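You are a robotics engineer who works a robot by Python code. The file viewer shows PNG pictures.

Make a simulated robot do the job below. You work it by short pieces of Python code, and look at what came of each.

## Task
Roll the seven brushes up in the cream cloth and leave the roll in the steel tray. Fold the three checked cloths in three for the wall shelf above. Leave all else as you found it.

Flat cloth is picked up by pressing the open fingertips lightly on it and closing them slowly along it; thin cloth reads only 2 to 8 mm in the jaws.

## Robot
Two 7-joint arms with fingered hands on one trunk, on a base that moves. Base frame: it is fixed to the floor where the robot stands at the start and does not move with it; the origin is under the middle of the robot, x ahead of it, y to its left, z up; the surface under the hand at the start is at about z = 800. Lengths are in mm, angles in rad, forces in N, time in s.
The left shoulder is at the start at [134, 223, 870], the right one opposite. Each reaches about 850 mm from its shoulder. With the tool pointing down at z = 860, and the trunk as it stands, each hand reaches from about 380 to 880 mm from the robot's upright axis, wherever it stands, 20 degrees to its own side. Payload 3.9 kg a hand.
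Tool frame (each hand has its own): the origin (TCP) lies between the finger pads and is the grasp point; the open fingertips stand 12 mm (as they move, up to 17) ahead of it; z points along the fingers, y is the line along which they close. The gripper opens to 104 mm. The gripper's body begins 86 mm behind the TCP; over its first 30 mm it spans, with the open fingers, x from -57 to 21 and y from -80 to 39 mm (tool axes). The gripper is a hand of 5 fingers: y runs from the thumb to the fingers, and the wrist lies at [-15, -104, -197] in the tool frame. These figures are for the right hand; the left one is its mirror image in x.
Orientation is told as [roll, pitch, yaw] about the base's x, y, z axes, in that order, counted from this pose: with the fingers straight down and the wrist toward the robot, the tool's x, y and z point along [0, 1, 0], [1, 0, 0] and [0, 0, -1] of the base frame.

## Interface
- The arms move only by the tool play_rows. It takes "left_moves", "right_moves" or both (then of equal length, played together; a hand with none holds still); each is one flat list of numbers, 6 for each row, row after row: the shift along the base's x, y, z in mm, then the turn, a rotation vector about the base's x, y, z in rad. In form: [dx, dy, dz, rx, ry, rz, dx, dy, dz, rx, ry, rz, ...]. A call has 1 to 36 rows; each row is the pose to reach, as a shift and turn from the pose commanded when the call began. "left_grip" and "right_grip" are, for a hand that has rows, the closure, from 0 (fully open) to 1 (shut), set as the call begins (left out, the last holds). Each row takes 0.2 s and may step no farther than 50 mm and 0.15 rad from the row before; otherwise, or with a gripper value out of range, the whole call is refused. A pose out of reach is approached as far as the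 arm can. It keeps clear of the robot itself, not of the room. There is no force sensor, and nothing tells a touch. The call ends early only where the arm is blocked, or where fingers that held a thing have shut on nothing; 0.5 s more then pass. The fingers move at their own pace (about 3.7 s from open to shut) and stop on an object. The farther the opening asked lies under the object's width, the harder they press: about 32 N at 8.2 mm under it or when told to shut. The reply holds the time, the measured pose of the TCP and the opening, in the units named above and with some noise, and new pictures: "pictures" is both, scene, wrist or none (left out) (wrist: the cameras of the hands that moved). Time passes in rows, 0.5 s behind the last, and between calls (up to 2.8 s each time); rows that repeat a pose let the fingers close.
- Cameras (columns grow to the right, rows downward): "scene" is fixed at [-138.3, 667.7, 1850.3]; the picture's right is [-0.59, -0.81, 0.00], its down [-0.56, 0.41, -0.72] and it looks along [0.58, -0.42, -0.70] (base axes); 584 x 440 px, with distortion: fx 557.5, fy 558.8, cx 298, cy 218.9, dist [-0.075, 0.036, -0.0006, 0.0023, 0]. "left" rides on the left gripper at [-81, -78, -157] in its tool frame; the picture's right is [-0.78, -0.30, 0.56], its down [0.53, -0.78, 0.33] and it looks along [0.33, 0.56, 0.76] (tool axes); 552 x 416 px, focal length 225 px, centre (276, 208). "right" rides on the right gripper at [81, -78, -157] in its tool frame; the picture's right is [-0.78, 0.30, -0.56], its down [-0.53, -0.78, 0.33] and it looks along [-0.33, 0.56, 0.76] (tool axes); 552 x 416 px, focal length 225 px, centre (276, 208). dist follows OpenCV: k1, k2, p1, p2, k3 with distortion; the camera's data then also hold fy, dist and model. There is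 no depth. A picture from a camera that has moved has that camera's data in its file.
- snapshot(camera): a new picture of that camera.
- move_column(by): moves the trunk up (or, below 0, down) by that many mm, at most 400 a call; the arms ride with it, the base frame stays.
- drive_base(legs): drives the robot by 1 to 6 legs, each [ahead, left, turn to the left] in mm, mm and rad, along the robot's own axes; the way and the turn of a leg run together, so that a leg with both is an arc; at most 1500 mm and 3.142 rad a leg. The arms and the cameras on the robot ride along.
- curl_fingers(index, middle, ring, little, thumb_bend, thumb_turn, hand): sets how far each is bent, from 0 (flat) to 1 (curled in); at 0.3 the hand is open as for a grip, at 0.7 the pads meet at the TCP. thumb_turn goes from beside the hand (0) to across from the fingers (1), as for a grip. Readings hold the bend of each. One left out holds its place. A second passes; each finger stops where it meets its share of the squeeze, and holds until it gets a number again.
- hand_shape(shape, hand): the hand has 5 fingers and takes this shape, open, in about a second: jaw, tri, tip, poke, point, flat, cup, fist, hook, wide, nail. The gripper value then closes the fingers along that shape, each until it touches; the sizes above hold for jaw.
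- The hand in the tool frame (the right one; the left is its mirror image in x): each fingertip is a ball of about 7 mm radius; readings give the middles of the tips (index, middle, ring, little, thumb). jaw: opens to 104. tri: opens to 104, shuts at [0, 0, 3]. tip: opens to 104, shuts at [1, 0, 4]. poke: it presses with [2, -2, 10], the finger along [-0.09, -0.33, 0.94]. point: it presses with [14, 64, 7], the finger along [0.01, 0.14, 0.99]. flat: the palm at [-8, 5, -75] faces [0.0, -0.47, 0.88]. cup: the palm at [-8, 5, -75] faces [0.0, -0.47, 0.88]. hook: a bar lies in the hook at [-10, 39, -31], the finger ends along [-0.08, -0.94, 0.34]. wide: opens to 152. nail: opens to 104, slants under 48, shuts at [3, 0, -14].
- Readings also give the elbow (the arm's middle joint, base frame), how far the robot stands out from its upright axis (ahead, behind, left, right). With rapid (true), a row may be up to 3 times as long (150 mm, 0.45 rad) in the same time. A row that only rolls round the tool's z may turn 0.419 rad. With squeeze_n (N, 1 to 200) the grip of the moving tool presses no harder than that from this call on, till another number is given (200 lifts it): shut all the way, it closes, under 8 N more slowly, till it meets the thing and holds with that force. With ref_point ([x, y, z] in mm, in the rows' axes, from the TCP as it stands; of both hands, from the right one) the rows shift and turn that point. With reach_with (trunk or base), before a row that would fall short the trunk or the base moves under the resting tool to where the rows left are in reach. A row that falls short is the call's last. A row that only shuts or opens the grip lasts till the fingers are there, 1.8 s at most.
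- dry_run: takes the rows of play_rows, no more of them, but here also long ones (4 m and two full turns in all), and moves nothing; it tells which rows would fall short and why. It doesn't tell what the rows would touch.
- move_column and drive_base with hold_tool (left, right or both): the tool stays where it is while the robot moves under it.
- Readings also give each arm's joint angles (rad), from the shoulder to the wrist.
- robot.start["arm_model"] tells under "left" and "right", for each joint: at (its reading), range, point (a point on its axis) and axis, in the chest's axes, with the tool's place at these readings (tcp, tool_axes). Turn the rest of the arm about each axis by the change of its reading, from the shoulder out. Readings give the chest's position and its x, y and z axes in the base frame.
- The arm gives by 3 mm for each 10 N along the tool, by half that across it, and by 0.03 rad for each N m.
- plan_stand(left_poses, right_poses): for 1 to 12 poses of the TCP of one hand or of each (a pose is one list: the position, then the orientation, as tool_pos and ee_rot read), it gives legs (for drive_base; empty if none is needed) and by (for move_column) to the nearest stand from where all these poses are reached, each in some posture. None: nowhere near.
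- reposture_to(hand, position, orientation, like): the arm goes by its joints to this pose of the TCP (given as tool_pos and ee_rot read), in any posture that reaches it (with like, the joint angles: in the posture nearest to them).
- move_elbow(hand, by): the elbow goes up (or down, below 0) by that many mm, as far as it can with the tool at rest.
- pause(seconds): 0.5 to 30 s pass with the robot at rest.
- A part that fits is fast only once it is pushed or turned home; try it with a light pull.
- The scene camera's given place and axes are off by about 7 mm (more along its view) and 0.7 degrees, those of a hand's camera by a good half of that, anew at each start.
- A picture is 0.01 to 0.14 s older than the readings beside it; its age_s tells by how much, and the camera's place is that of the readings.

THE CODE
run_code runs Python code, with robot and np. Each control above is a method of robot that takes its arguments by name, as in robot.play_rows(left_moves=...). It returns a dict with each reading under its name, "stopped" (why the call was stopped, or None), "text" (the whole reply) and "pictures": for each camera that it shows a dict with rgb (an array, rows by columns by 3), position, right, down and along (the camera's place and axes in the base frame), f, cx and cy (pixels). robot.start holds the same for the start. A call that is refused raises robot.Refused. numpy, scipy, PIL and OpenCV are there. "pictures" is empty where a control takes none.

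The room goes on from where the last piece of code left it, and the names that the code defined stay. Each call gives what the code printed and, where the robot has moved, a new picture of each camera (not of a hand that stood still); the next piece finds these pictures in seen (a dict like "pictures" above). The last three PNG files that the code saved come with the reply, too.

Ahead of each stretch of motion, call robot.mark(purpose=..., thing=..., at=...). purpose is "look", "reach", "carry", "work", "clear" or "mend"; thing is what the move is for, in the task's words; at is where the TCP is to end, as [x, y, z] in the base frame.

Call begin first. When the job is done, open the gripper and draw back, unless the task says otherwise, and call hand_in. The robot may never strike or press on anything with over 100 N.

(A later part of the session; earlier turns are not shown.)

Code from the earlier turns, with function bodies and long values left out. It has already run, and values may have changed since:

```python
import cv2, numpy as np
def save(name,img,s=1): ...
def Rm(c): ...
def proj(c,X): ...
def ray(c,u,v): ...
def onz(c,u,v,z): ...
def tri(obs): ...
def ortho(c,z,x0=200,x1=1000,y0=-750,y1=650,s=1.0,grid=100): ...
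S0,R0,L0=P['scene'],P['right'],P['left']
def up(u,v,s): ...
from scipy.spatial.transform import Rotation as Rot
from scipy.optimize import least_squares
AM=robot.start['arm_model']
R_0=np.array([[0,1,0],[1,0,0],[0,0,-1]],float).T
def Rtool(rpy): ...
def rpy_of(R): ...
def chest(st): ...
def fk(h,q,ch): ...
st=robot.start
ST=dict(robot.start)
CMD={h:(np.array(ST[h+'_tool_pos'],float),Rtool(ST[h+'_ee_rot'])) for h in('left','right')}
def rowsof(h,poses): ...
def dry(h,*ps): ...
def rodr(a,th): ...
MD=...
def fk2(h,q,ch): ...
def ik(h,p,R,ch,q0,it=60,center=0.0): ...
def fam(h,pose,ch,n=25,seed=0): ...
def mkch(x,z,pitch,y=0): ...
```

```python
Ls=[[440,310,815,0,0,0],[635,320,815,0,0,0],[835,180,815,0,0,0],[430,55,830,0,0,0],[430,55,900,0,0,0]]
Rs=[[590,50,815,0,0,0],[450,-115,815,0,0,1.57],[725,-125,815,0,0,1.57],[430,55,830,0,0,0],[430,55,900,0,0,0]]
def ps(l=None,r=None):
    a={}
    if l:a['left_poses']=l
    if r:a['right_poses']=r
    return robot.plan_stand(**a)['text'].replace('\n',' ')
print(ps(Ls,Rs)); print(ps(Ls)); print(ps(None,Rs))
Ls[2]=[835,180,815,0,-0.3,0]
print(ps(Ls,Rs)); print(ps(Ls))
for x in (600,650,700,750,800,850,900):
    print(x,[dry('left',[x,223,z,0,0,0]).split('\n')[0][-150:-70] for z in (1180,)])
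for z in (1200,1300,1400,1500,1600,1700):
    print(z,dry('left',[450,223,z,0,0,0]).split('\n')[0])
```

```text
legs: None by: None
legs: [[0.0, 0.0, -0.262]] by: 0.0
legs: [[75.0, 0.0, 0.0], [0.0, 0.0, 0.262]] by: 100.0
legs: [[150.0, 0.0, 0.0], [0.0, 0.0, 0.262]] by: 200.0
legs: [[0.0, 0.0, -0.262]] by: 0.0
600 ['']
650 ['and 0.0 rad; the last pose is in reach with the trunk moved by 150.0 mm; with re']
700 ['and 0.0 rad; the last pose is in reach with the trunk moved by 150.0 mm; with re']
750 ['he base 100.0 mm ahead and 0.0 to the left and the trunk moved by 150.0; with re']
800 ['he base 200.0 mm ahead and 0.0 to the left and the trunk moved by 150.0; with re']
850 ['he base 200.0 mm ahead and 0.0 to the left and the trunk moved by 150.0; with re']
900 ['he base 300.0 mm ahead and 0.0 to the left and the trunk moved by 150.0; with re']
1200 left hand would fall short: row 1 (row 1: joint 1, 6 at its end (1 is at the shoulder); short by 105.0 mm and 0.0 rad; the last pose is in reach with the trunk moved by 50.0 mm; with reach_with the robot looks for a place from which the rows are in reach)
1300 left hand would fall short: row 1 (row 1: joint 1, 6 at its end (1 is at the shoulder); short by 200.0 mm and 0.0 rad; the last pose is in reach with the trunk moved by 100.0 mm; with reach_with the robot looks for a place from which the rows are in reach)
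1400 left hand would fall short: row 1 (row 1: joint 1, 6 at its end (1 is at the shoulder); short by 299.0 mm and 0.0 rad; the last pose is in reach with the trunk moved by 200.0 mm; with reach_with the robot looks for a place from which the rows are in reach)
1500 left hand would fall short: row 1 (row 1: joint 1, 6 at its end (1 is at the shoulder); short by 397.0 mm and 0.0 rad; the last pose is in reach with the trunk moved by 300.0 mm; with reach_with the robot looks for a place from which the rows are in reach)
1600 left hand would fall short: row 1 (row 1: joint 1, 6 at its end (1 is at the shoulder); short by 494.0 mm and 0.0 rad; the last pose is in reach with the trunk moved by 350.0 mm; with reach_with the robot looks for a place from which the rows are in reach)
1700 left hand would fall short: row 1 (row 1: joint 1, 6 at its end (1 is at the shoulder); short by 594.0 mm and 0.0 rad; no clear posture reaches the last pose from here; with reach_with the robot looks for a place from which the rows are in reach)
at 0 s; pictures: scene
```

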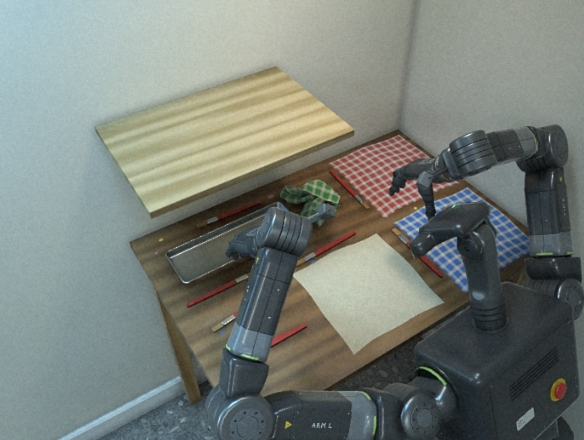

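```python
PICS=[dict(cam='right',c=R0,st=dict(robot.start)),dict(cam='left',c=L0,st=dict(robot.start))]
def upd(r,reset=True):
    for k,v in r.items():
        if k not in('pictures','text'): ST[k]=v
    if reset:
        for h in('left','right'):
            if h+'_tool_pos' in r: CMD[h]=(np.array(r[h+'_tool_pos'],float),Rtool(r[h+'_ee_rot']))
def show():
    print('t',ST['time_s'],'stopped',ST.get('stopped'),'base',ST['robot x, y, heading'],'chest',ST['chest position'],'pitch',round(float(np.arctan2(-ST['chest axes'][0][2],ST['chest axes'][2][2])),3),'trav',ST['trunk travel left (down, up)'])
    for h in('left','right'):
        print(' ',h,ST[h+'_tool_pos'],ST[h+'_ee_rot'],'gap',ST[h+'_finger_gap'],ST[h+'_shape'],'q',np.round(ST[h+'_joint angles'],2).tolist(),'el',ST[h+'_elbow'])
def snap(cam):
    r=robot.snapshot(camera=cam);c=r['pictures'][cam]
    if cam!='scene': PICS.append(dict(cam=cam,c=c,st=dict(ST)))
    return c
robot.mark(purpose='reach',thing='brushes',at=[489,441,1005])
r=robot.drive_base(legs=[[0,140,0]]);upd(r);print(r['text'])
R1=snap('right');L1=snap('left');S1=snap('scene')
```

```text
time_s: 2.1
left_tool_pos: [487.4, 446.3, 1004.8]
left_ee_rot: [-0.002, 0.003, 0.005]
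left_finger_gap: 103.7
left_shape: jaw
left_bend: [0.3, 0.3, 0.3, 0.3, 0.3, 0.97]
left_fingertips: [[-6.0, 57.8, 2.8], [10.4, 58.3, 4.3], [27.6, 60.0, -0.4], [43.5, 57.2, -18.8], [0.1, -59.3, 1.8]]
left_joint angles: [2.789, 1.063, -1.356, 1.799, 1.703, -1.864, 0.763]
left_elbow: [255.0, 644.0, 994.0]
right_tool_pos: [434.4, 94.9, 1022.3]
right_ee_rot: [-0.002, 0.004, 0.005]
right_finger_gap: 103.7
right_shape: jaw
right_bend: [0.3, 0.3, 0.3, 0.3, 0.3, 0.97]
right_fingertips: [[6.3, 58.2, 3.6], [-11.3, 58.4, 3.7], [-28.1, 59.0, 0.5], [-42.8, 57.2, -18.6], [-0.9, -59.1, 2.0]]
right_joint angles: [2.84, 0.433, -1.257, 1.782, -1.33, 1.909, -1.728]
right_elbow: [341.0, -198.0, 1096.0]
trunk travel left (down, up): [-31.0, 361.0]
robot x, y, heading: [1.9, 137.9, 0.002]
stands out: [570.0, 460.0, 570.0, 410.0]
chest position: [100.3, 144.2, 890.3]
chest axes: [[0.8963, 0.0044, -0.4434], [-0.0053, 1.0, -0.0009], [0.4434, 0.0032, 0.8963]]
at 2 s; pictures: scene, right, left
```

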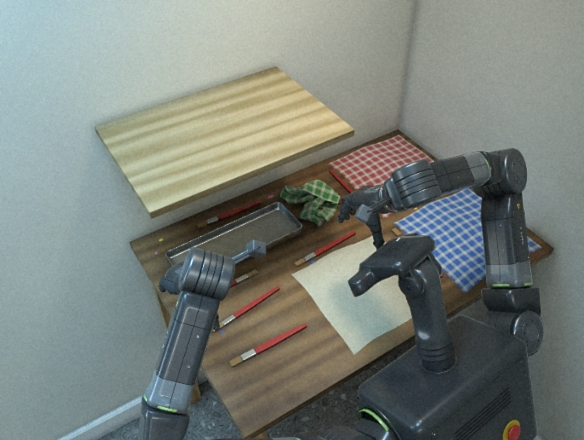

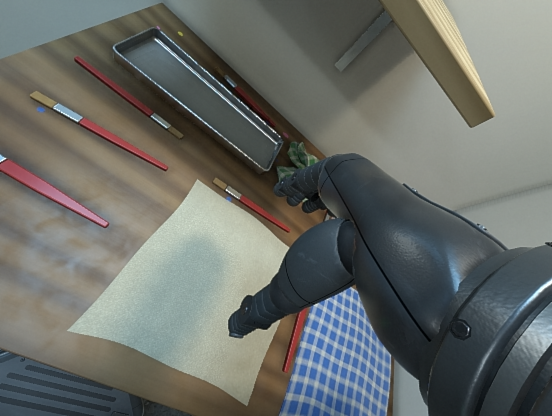

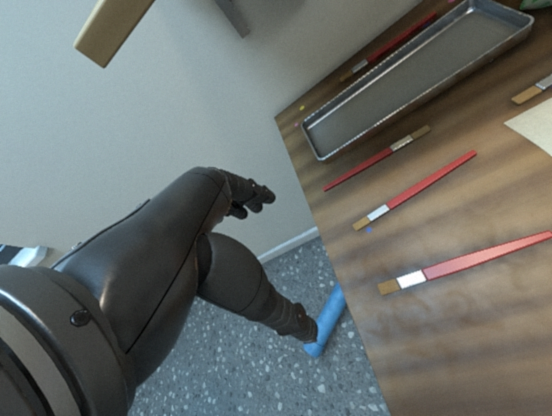

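```python
def gray(im): return cv2.GaussianBlur(im.astype(np.float32),(0,0),1.0)
def patch(c,X,r,s=2):
    return ortho(c,X[2],X[0]-r,X[0]+r,X[1]-r,X[1]+r,s,0)
def match(cref,c,X,r=18,w=22,s=2):
    a=gray(patch(cref,X,r,s));b=gray(patch(c,X,r+w,s))
    res=cv2.matchTemplate(b,a,cv2.TM_CCOEFF_NORMED);_,m,_,(j,i)=cv2.minMaxLoc(res)
    if 0<i<res.shape[0]-1 and 0<j<res.shape[1]-1:
        di=0.5*(res[i-1,j]-res[i+1,j])/(res[i-1,j]-2*res[i,j]+res[i+1,j]);dj=0.5*(res[i,j-1]-res[i,j+1])/(res[i,j-1]-2*res[i,j]+res[i,j+1])
    else: di=dj=0;m=0
    return np.array([X[0]-(i+di-w*s)/s,X[1]-(j+dj-w*s)/s,X[2]]),m
save('r.png',ortho(R1,815,250,950,-450,500,1.4));save('l.png',ortho(L1,815,250,950,-450,500,1.4));save('s.png',ortho(S1,815,250,950,-450,500,1.4))
print(onz(L1,330,320,0),onz(L1,30,255,0))
```

```text
[510.92857817 815.36513076   0.        ] [4029.23482633 6979.4272591     0.        ]
at 2 s; pictures: r.png, l.png, s.png
```

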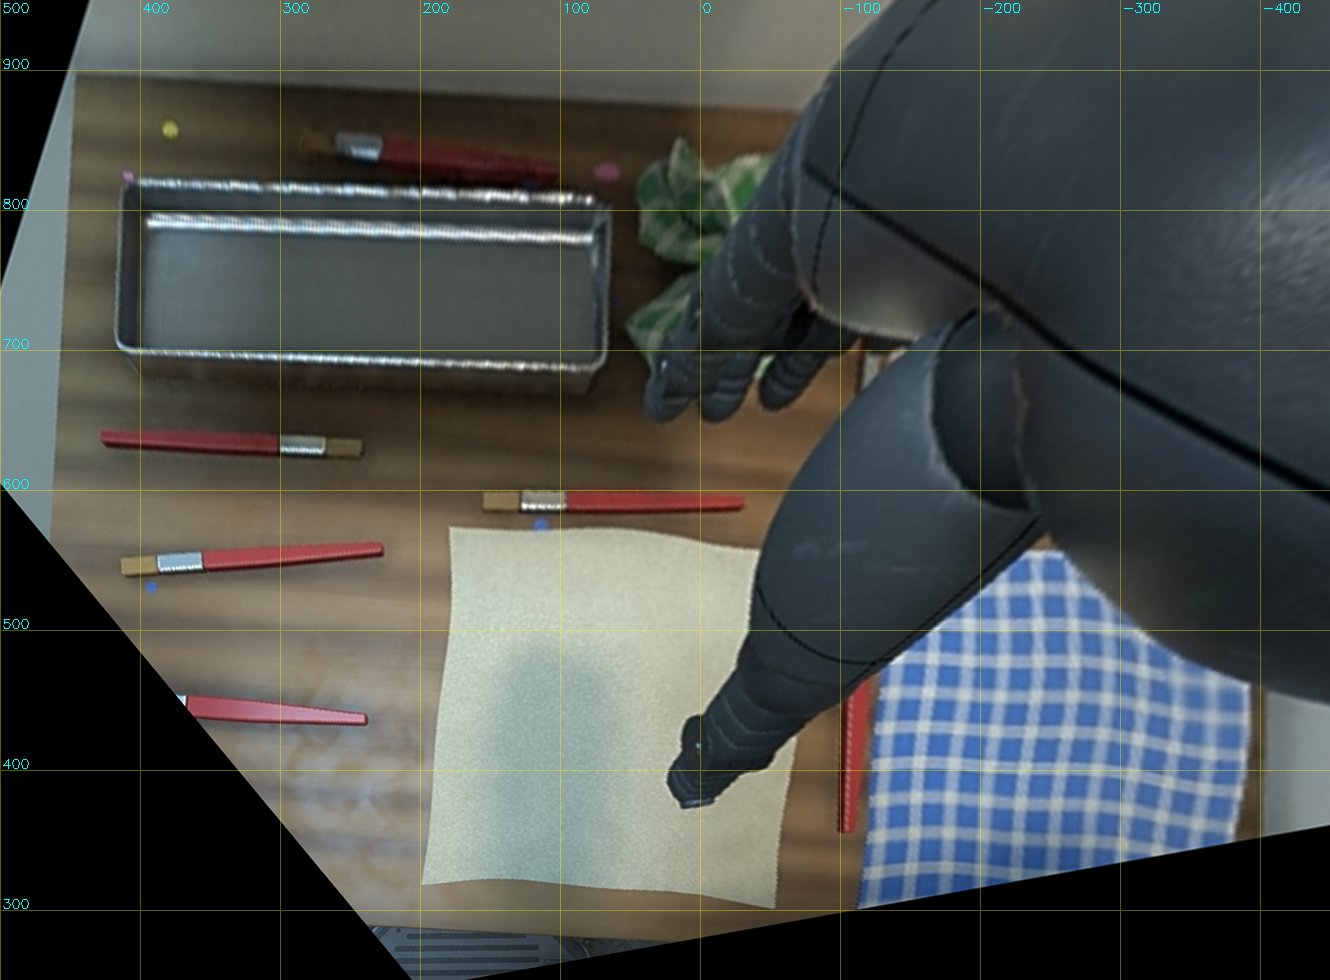

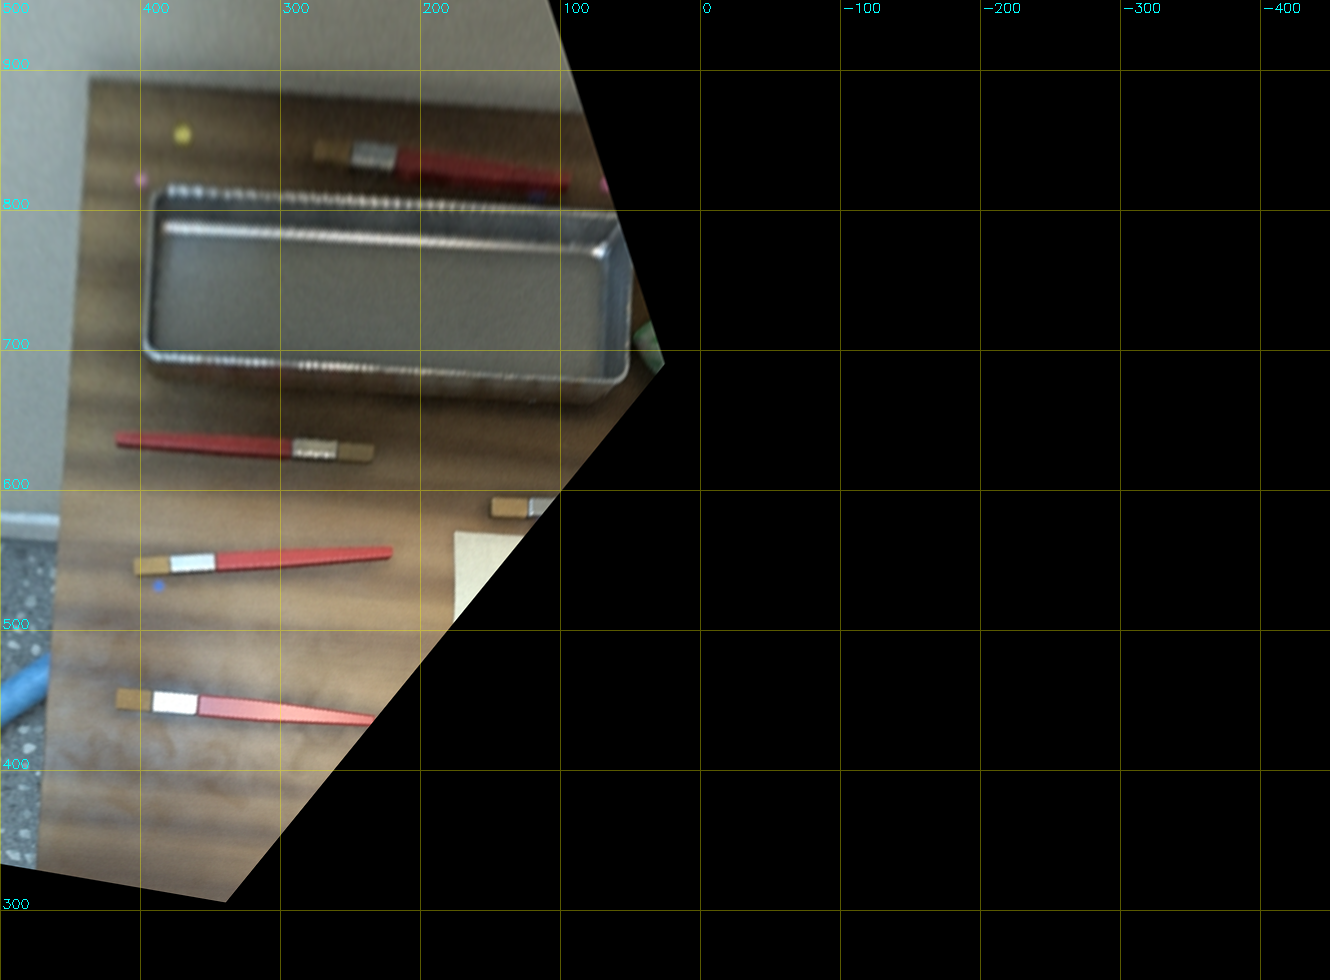

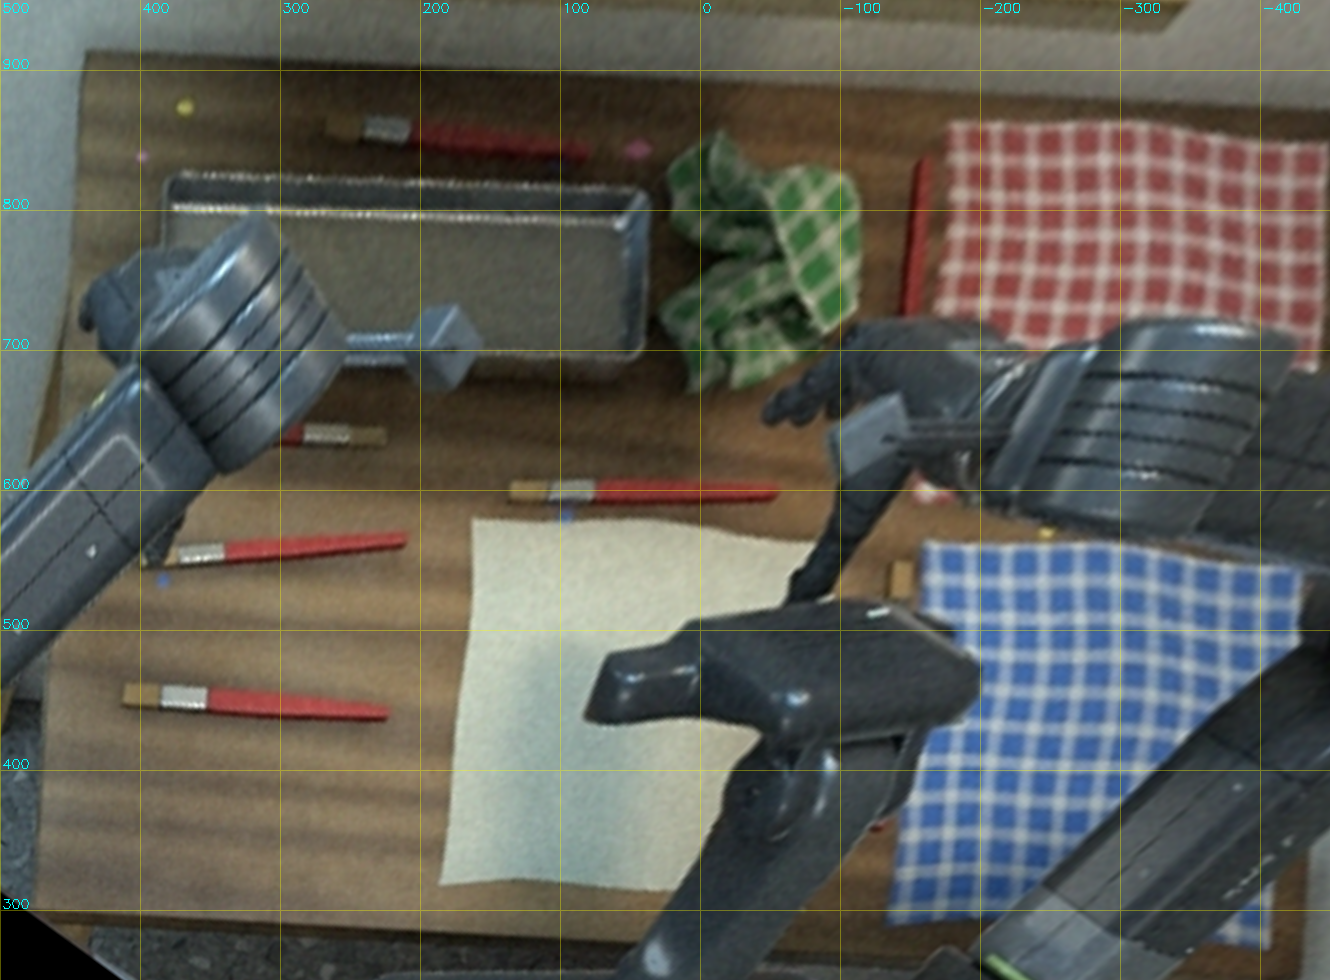

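```python
CAL={'scene':np.zeros(6),'left':np.zeros(6),'right':np.zeros(6)}
def cor(c,cam,e=None):
    e=CAL[cam] if e is None else e
    R=Rm(c);d=dict(c);R2=Rot.from_rotvec(e[3:]).as_matrix()@R
    d['position']=c['position']+R.T@e[:3];d['right'],d['down'],d['along']=R2
    return d
V={'S0':('scene',S0),'S1':('scene',S1),'R0':('right',R0),'R1':('right',R1),'L0':('left',L0),'L1':('left',L1)}
# name: (ref view, xy at z=815 in ref, height over table, other views)
F={'creamFL':('R1',(573,179),1,['S0','S1','R0','L0','L1']),
'creamNL':('R1',(318,199),1,['S0','S1']),
'creamNR':('R1',(301,-53),1,['S0','R0']),
'creamFR':('S0',(563,-97),1,['R0']),
'blue1':('R1',(574,114),0,['S0','S1','R0','L0']),
'blue2':('R1',(530,392),0,['S0','S1','L0','L1']),
'yellow':('R1',(857,379),0,['S0','S1','L0','L1']),
'pink':('R1',(827,67),0,['S0','S1','R0','L0']),
'b1end':('R1',(436,239),None,['S0','S1','L0']),
'b2end':('R1',(558,228),None,['S1','L0','L1','R0']),
'b2fer':('R1',(548,355),None,['S1','L0','L1']),
'b3end':('R1',(637,428),None,['S0','L0','L1']),
'b3fer':('R1',(632,301),None,['R0','L0','L1']),
'b5end':('R1',(590,-31),None,['S0','S1','R0']),
'b5fer':('R1',(592,96),None,['S0','S1','R0','L0']),
'b1fer':('L1',(447,359),None,['S1','L0']),
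'tabFL':('L1',(895,436),0,['S0','S1','L0']),
'blueFL':('S0',(562,-159),1,['S1','R0']),
'blueNL':('S1',(291,-134),1,['R0']),
'redNL':('S0',(592,-156),1,['R0']),
}
OBS=[];tiles=[]
for n,(rv,xy,hh,ov) in F.items():
    X=np.array([*xy,815.]);OBS.append((n,rv,proj(V[rv][1],X)));s=[]
    for v in ov:
        Y,m=match(V[rv][1],V[v][1],X,r=14,w=30)
        s.append((v,(Y-X)[:2].round(1).tolist(),round(m,2)))
        if m>0.7:OBS.append((n,v,proj(V[v][1],Y)))
    print(n,s)
def BA(OBS,V,H,z0=815):
    names=list(dict.fromkeys(o[0] for o in OBS));vs=list(V)
    X0=[]
    for n in names:
        o=[a for a in OBS if a[0]==n][0];X0.append(onz(V[o[1]][1],*o[2],z0))
    X0=np.array(X0);nv=len(vs)
    def unpack(x):
        e={'scene':x[0:6],'left':x[6:12],'right':x[12:18]};zt=x[18];hb=x[19];pv=x[20:20+6*nv].reshape(-1,6);X=x[20+6*nv:].reshape(-1,3);return e,zt,hb,pv,X
    sc=np.array([1,1,1,1e-3,1e-3,1e-3])
    def res(x):
        e,zt,hb,pv,X=unpack(x);r=[]
        cs={v:cor(V[v][1],V[v][0],(e[V[v][0]]+pv[i])*sc) for i,v in enumerate(vs)}
        for v in vs:
            oo=[o for o in OBS if o[1]==v]
            if oo: r+=list(((proj(cs[v],X[[names.index(o[0]) for o in oo]])-np.array([o[2] for o in oo]))/0.35).ravel())
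        for i,n in enumerate(names):
            hh=H.get(n,0)
            if hh=='free': r.append((X[i,2]-zt)/100)
            else: r.append((X[i,2]-zt-(hb if hh is None else hh))/0.7)
        r+=list(e['scene']/[4,4,7,7,7,7]);r+=list(e['left']/[2.5,2.5,3.5,4,4,4]);r+=list(e['right']/[2.5,2.5,3.5,4,4,4]);r.append((hb-6)/2)
        for i,v in enumerate(vs): r+=list(pv[i]/([.01]*6 if V[v][0]=='scene' else [.6,.6,.6,1.5,1.5,1.5]))
        return np.array(r)
    x0=np.r_[np.zeros(18),z0,6,np.zeros(6*nv),X0.ravel()]
    s=least_squares(res,x0,loss='soft_l1');e,zt,hb,pv,X=unpack(s.x)
    cov=np.linalg.inv(s.jac.T@s.jac)
    print('zt',zt,'+-',cov[18,18]**.5,'hb',hb,'rms',np.sqrt(np.mean(s.fun[:2*len(OBS)]**2))*0.35)
    for k in e: print(k,e[k].round(1))
    print({v:pv[i].round(1).tolist() for i,v in enumerate(vs) if V[v][0]!='scene'})
    return {k:e[k]*sc for k in e},zt,dict(zip(names,X))
H={n:F[n][2] for n in F}
E,ZT,PT=BA(OBS,V,H)
for n in PT: print(n,PT[n].round(1))
```

```text
creamFL [('S0', [5.4, -16.9], 0.86), ('S1', [6.0, -16.0], 0.99), ('R0', [-0.6, -4.0], 1.0), ('L0', [-1.7, -9.4], 0.99), ('L1', [-3.3, -3.6], 0.99)]
creamNL [('S0', [-0.3, -13.1], 0.97), ('S1', [-0.2, -13.1], 0.98)]
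creamNR [('S0', [-0.9, -20.4], 0.88), ('R0', [-0.7, -3.6], 0.89)]
creamFR [('R0', [-7.0, 19.9], 0.98)]
blue1 [('S0', [7.2, -18.1], 0.93), ('S1', [7.2, -18.5], 0.93), ('R0', [-0.7, -4.0], 0.98), ('L0', [-3.1, -8.8], 0.98)]
blue2 [('S0', [5.8, -8.7], 0.84), ('S1', [6.5, -25.4], 0.76), ('L0', [1.2, -11.5], 0.91), ('L1', [-0.3, -5.9], 0.91)]
yellow [('S0', [15.4, -10.8], 0.98), ('S1', [15.5, -10.8], 0.97), ('L0', [-1.8, -15.6], 0.96), ('L1', [-3.8, -9.1], 0.97)]
pink [('S0', [15.8, -22.1], 0.97), ('S1', [15.3, -21.7], 0.97), ('R0', [-0.7, -4.9], 0.99), ('L0', [-6.9, -11.4], 0.98)]
b1end [('S0', [3.9, -12.5], 0.66), ('S1', [3.9, -12.7], 0.65), ('L0', [0.2, -8.9], 0.9)]
b2end [('S1', [6.0, -15.2], 0.92), ('L0', [-1.2, -10.1], 0.92), ('L1', [-2.6, -5.3], 0.91), ('R0', [-0.6, -3.6], 0.93)]
b2fer [('S1', [6.4, -16.0], 0.94), ('L0', [0.7, -12.1], 0.95), ('L1', [-0.5, -9.1], 0.96)]
b3end [('S0', [7.6, -12.1], 0.93), ('L0', [1.1, -13.9], 0.96), ('L1', [-0.9, -9.8], 0.96)]
b3fer [('R0', [-0.1, -1.0], 0.94), ('L0', [-1.1, -11.6], 0.94), ('L1', [-2.6, -8.9], 0.95)]
b5end [('S0', [7.0, -23.3], 0.92), ('S1', [7.2, -23.5], 0.92), ('R0', [-1.0, -3.2], 0.98)]
b5fer [('S0', [7.7, -21.2], 0.89), ('S1', [7.7, -21.0], 0.89), ('R0', [-0.6, -0.9], 0.98), ('L0', [-3.7, -9.5], 0.96)]
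b1fer [('S1', [4.0, -7.3], 0.91), ('L0', [1.1, -2.9], 0.99)]
tabFL [('S0', [20.0, 3.4], 0.98), ('S1', [20.3, 3.7], 0.99), ('L0', [1.7, -7.4], 0.99)]
blueFL [('S1', [0.1, -0.2], 0.99), ('R0', [-6.8, 22.6], 0.97)]
blueNL [('R0', [1.0, 18.3], 0.98)]
redNL [('R0', [-7.9, 22.8], 0.98)]
zt 803.5889934329141 +- 3.6900390992742182 hb 5.9503214237925945 rms 0.5754075622128949
scene [-1.7  1.   3.   7.4  4.5 -4.6]
left [-4.6  0.9 -0.1  1.   4.6  9. ]
right [ 2.2  2.7  2.6  0.7 -5.1 -4.9]
{'R0': [-0.0, -0.0, 0.0, 0.2, -0.2, -0.2], 'R1': [0.1, 0.1, 0.1, -0.1, -0.3, -0.3], 'L0': [0.0, 0.0, 0.1, 0.1, 0.3, 0.3], 'L1': [-0.1, 0.0, -0.1, -0.0, 0.2, 0.2]}
creamFL [580.3 172.8 804.4]
creamNL [318.8 195.1 804.4]
creamNR [299.8 -62.9 804.6]
creamFR [562.1 -85.8 804.6]
blue1 [581.2 106.  804.1]
blue2 [537.1 391.6 804.2]
yellow [876.1 377.8 803.5]
pink [843.   55.6 803.6]
b1end [438.9 234.4 809.5]
b2end [564.1 222.8 806.5]
b2fer [552.9 350.7 810. ]
b3end [644.5 425.5 808.7]
b3fer [637.7 296.3 810.1]
b5end [593.4 -40.6 809.3]
b5fer [595.8  88.9 810.3]
b1fer [450.  363.  809.7]
tabFL [920.3 448.3 803.1]
blueFL [ 560.8 -147.   804.6]
blueNL [ 290.9 -123.4  804.5]
redNL [ 590.7 -143.9  804.6]
at 2 s; pictures: none, as the robot has not moved
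```

```python
CAL.update(E)
robot.mark(purpose='reach',thing='brushes',at=[487,446,1005])
r=robot.move_column(by=250,hold_tool='both');upd(r);print(r['text'])
```

```text
time_s: 6.3
left_tool_pos: [487.6, 446.8, 1003.4]
left_ee_rot: [-0.004, 0.003, 0.005]
left_finger_gap: 103.7
left_shape: jaw
left_bend: [0.3, 0.3, 0.3, 0.3, 0.3, 0.97]
left_fingertips: [[-6.0, 57.8, 2.8], [10.4, 58.3, 4.3], [27.6, 60.0, -0.4], [43.5, 57.2, -18.8], [0.1, -59.3, 1.8]]
left_joint angles: [1.967, 1.18, -1.869, 2.002, 1.199, -1.112, 0.929]
left_elbow: [157.0, 662.0, 1205.0]
right_tool_pos: [434.9, 95.1, 1021.5]
right_ee_rot: [-0.003, 0.004, 0.005]
right_finger_gap: 103.7
right_shape: jaw
right_bend: [0.3, 0.3, 0.3, 0.3, 0.3, 0.97]
right_fingertips: [[6.3, 58.2, 3.6], [-11.3, 58.4, 3.7], [-28.1, 59.0, 0.5], [-42.8, 57.2, -18.6], [-0.9, -59.1, 2.0]]
right_joint angles: [2.014, 0.497, -1.808, 2.103, -1.944, 1.388, -1.475]
right_elbow: [302.0, -217.9, 1272.0]
trunk travel left (down, up): [-281.0, 111.0]
robot x, y, heading: [1.9, 137.9, 0.002]
stands out: [570.0, 380.0, 590.0, 430.0]
chest position: [-15.2, 144.2, 1167.6]
chest axes: [[0.9988, 0.0052, -0.0485], [-0.0053, 1.0, -0.0012], [0.0485, 0.0014, 0.9988]]
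at 6 s; pictures: scene
```

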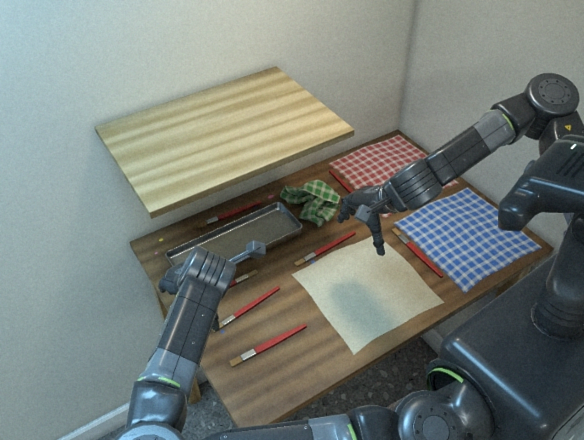

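```python
S2=snap('scene')
ch=chest(ST)
def swivel_family(h,pose,ch,q0,n=14,step=0.12):
    p=np.array(pose[:3],float);R=Rtool(pose[3:]);q,e,J=ik(h,p,R,ch,q0,it=100);out=[]
    if e>3: return out
    for sg in(-1,1):
        qq=q.copy();prev=None;o=[]
        for i in range(n):
            pp,RR,J,A=fk2(h,qq,ch);Jm=np.vstack([np.cross(A,pp-J).T/300,A.T]);nv=np.linalg.svd(Jm)[2][-1]
            nv=nv*(sg*np.sign(nv[2]) if prev is None else np.sign(nv@prev));prev=nv
            qq,e,J=ik(h,p,R,ch,qq+step*2*nv)
            if e>2:break
            o.append((qq.copy(),J[3]))
        out=out+[(q,fk2(h,q,ch)[2][3])]+o if sg==1 else o[::-1]
    return out
for pose,q0 in (([595,50,880,0,0,0],[0.7,0.3,-1,1.3,0.3,-1.3,0.7]),([420,55,830,0,0,0],[0.32,0.2,-0.88,1.97,-0.43,-1.72,0.73]),([455,-115,815,0,0,1.57],[0.84,0.76,-0.99,1.83,1.42,-1.15,-0.79])):
    print(pose)
    for q,el in swivel_family('right',pose,ch,q0,n=7,step=0.15): print('  ',q.round(2),el.round())
```

```text
[595, 50, 880, 0, 0, 0]
   [ 1.85  0.36 -2.21  1.51  1.1  -0.83  1.47] [ 332. -179. 1223.]
   [ 1.73  0.43 -2.01  1.51  1.01 -0.95  1.38] [ 330. -197. 1187.]
   [ 1.59  0.47 -1.8   1.51  0.93 -1.06  1.29] [ 326. -209. 1151.]
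   [ 1.46  0.49 -1.6   1.51  0.84 -1.17  1.2 ] [ 321. -213. 1114.]
   [ 1.32  0.48 -1.39  1.51  0.74 -1.26  1.1 ] [ 313. -211. 1077.]
   [ 1.18  0.44 -1.19  1.51  0.63 -1.35  0.99] [ 305. -202. 1041.]
   [ 1.06  0.38 -1.    1.51  0.52 -1.42  0.87] [ 294. -185. 1008.]
   [ 0.95  0.3  -0.81  1.51  0.4  -1.48  0.74] [ 283. -162.  977.]
   [ 0.86  0.2  -0.63  1.51  0.26 -1.53  0.61] [ 271. -133.  952.]
   [ 0.79  0.09 -0.47  1.51  0.12 -1.56  0.46] [259. -98. 933.]
   [ 0.74 -0.04 -0.31  1.51 -0.03 -1.56  0.31] [248. -58. 922.]
   [ 0.7  -0.18 -0.15  1.51 -0.18 -1.55  0.16] [237. -17. 920.]
   [ 0.69 -0.32  0.01  1.51 -0.32 -1.51  0.01] [228.  24. 926.]
   [ 0.7  -0.4   0.11  1.51 -0.41 -1.48 -0.07] [224.  47. 934.]
   [ 0.7  -0.4   0.11  1.51 -0.41 -1.48 -0.07] [224.  47. 934.]
[420, 55, 830, 0, 0, 0]
   [ 1.38  0.63 -1.79  2.13  0.56 -1.41  1.68] [ 293. -255. 1092.]
   [ 1.21  0.65 -1.6   2.13  0.5  -1.48  1.55] [ 277. -260. 1053.]
   [ 1.04  0.64 -1.41  2.13  0.44 -1.55  1.42] [ 258. -257. 1015.]
   [ 0.88  0.6  -1.23  2.13  0.37 -1.61  1.29] [ 237. -249.  978.]
   [ 0.72  0.54 -1.05  2.13  0.29 -1.66  1.14] [ 214. -233.  942.]
   [ 0.58  0.46 -0.89  2.13  0.19 -1.7   0.98] [ 190. -209.  910.]
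   [ 0.46  0.35 -0.74  2.13  0.09 -1.72  0.81] [ 164. -178.  882.]
   [ 0.35  0.22 -0.6   2.13 -0.02 -1.73  0.64] [ 138. -140.  860.]
   [ 0.26  0.08 -0.48  2.13 -0.13 -1.71  0.45] [113. -95. 846.]
   [ 0.19 -0.08 -0.37  2.13 -0.24 -1.68  0.27] [ 91. -46. 842.]
   [ 0.14 -0.25 -0.26  2.13 -0.35 -1.62  0.09] [ 73.   6. 849.]
   [ 0.1  -0.4  -0.17  2.13 -0.43 -1.56 -0.07] [ 61.  52. 863.]
   [ 0.1  -0.4  -0.17  2.13 -0.43 -1.56 -0.07] [ 61.  52. 863.]
   [ 0.1  -0.4  -0.17  2.13 -0.43 -1.56 -0.07] [ 61.  52. 863.]
   [ 0.1  -0.4  -0.17  2.13 -0.43 -1.56 -0.07] [ 61.  52. 863.]
[455, -115, 815, 0, 0, 1.57]
   [ 1.8   0.88 -2.37  1.49  2.62 -0.78 -1.63] [ 245. -321. 1188.]
   [ 1.7   0.93 -2.18  1.49  2.45 -0.84 -1.53] [ 235. -332. 1167.]
   [ 1.57  0.97 -1.99  1.49  2.31 -0.9  -1.44] [ 225. -339. 1145.]
   [ 1.43  1.   -1.78  1.49  2.18 -0.97 -1.38] [ 216. -343. 1122.]
   [ 1.28  1.01 -1.56  1.49  2.06 -1.04 -1.32] [ 208. -345. 1100.]
   [ 1.14  1.   -1.34  1.49  1.96 -1.12 -1.28] [ 201. -343. 1076.]
   [ 0.99  0.97 -1.12  1.49  1.85 -1.2  -1.25] [ 194. -338. 1052.]
   [ 0.86  0.92 -0.91  1.49  1.74 -1.3  -1.23] [ 188. -330. 1026.]
   [ 0.74  0.85 -0.7   1.49  1.63 -1.41 -1.21] [ 183. -316.  998.]
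   [ 0.65  0.75 -0.5   1.49  1.5  -1.54 -1.21] [ 180. -296.  969.]
   [ 0.58  0.64 -0.31  1.49  1.37 -1.67 -1.23] [ 179. -269.  943.]
   [ 0.55  0.51 -0.14  1.49  1.22 -1.81 -1.27] [ 182. -236.  920.]
   [ 0.54  0.38  0.02  1.49  1.05 -1.93 -1.33] [ 188. -200.  904.]
   [ 0.55  0.3   0.11  1.49  0.95 -2.01 -1.39] [ 193. -177.  897.]
   [ 0.55  0.3   0.11  1.49  0.95 -2.01 -1.39] [ 193. -177.  897.]
at 6 s; pictures: none, as the robot has not moved
```

```python
ZT=803.
def CS(c): return cor(c,'scene')
Sc=CS(S2)
print('table',[onz(CS(S0),*up(u,v,3),ZT).round().tolist() for u,v in [(388,727),(1195,389)]],[onz(Sc,u,v,ZT).round().tolist() for u,v in [(553,248),(238,428)]])
X,e=tri([(CS(S0),*up(455,655,3)),(cor(L0,'left'),*up(47,470,2.5)),(cor(L1,'left'),105,68)]);print('shelf NL bottom',X,e)
X,e=tri([(CS(S0),*up(452,639,3)),(cor(L1,'left'),74,46)]);print('shelf NL top',X,e)
X,e=tri([(CS(S0),*up(1062,405,3)),(cor(R1,'right'),471,128)]);print('shelf NR bottom',X,e)
X,e=tri([(CS(S0),*up(1062,390,3)),(cor(R1,'right'),494,116)]);print('shelf NR top',X,e)
for z in (1155,1160,1165,1170):
    print(z,[onz(CS(S0),*up(u,v,3),z).round().tolist() for u,v in [(285,381),(828,199),(1062,390),(452,639)]])
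save('s.png',ortho(Sc,ZT+4,250,950,-500,500,1.4));save('r.png',ortho(cor(R1,'right'),ZT+6,400,900,-100,450,2.4,50));save('l.png',ortho(cor(L1,'left'),ZT+6,400,900,-100,450,2.4,50))
```

```text
table [[918.0, 448.0, 803.0], [864.0, -452.0, 803.0]] [[251.0, -415.0, 803.0], [326.0, 484.0, 803.0]]
shelf NL bottom [ 604.31280663  462.26086256 1144.72970916] [[0.0, 0.0], [0.8, 0.4], [-0.8, -0.7]]
shelf NL top [ 601.6469368   461.80027575 1160.83153877] [[0.2, -0.3], [0.4, 1.4]]
shelf NR bottom [ 577.67268788    4.6523211  1145.64118897] [[0.1, 0.0], [-0.1, -0.1]]
shelf NR top [ 574.18087681    8.42953957 1162.17919818] [[0.3, 0.0], [-0.4, -0.5]]
1155 [[928.0, 442.0, 1155.0], [903.0, -18.0, 1155.0], [582.0, 2.0, 1155.0], [607.0, 461.0, 1155.0]]
1160 [[921.0, 444.0, 1160.0], [895.0, -13.0, 1160.0], [577.0, 7.0, 1160.0], [602.0, 462.0, 1160.0]]
1165 [[913.0, 446.0, 1165.0], [888.0, -8.0, 1165.0], [571.0, 12.0, 1165.0], [596.0, 464.0, 1165.0]]
1170 [[905.0, 447.0, 1170.0], [880.0, -3.0, 1170.0], [566.0, 16.0, 1170.0], [591.0, 465.0, 1170.0]]
at 6 s; pictures: s.png, r.png, l.png
```

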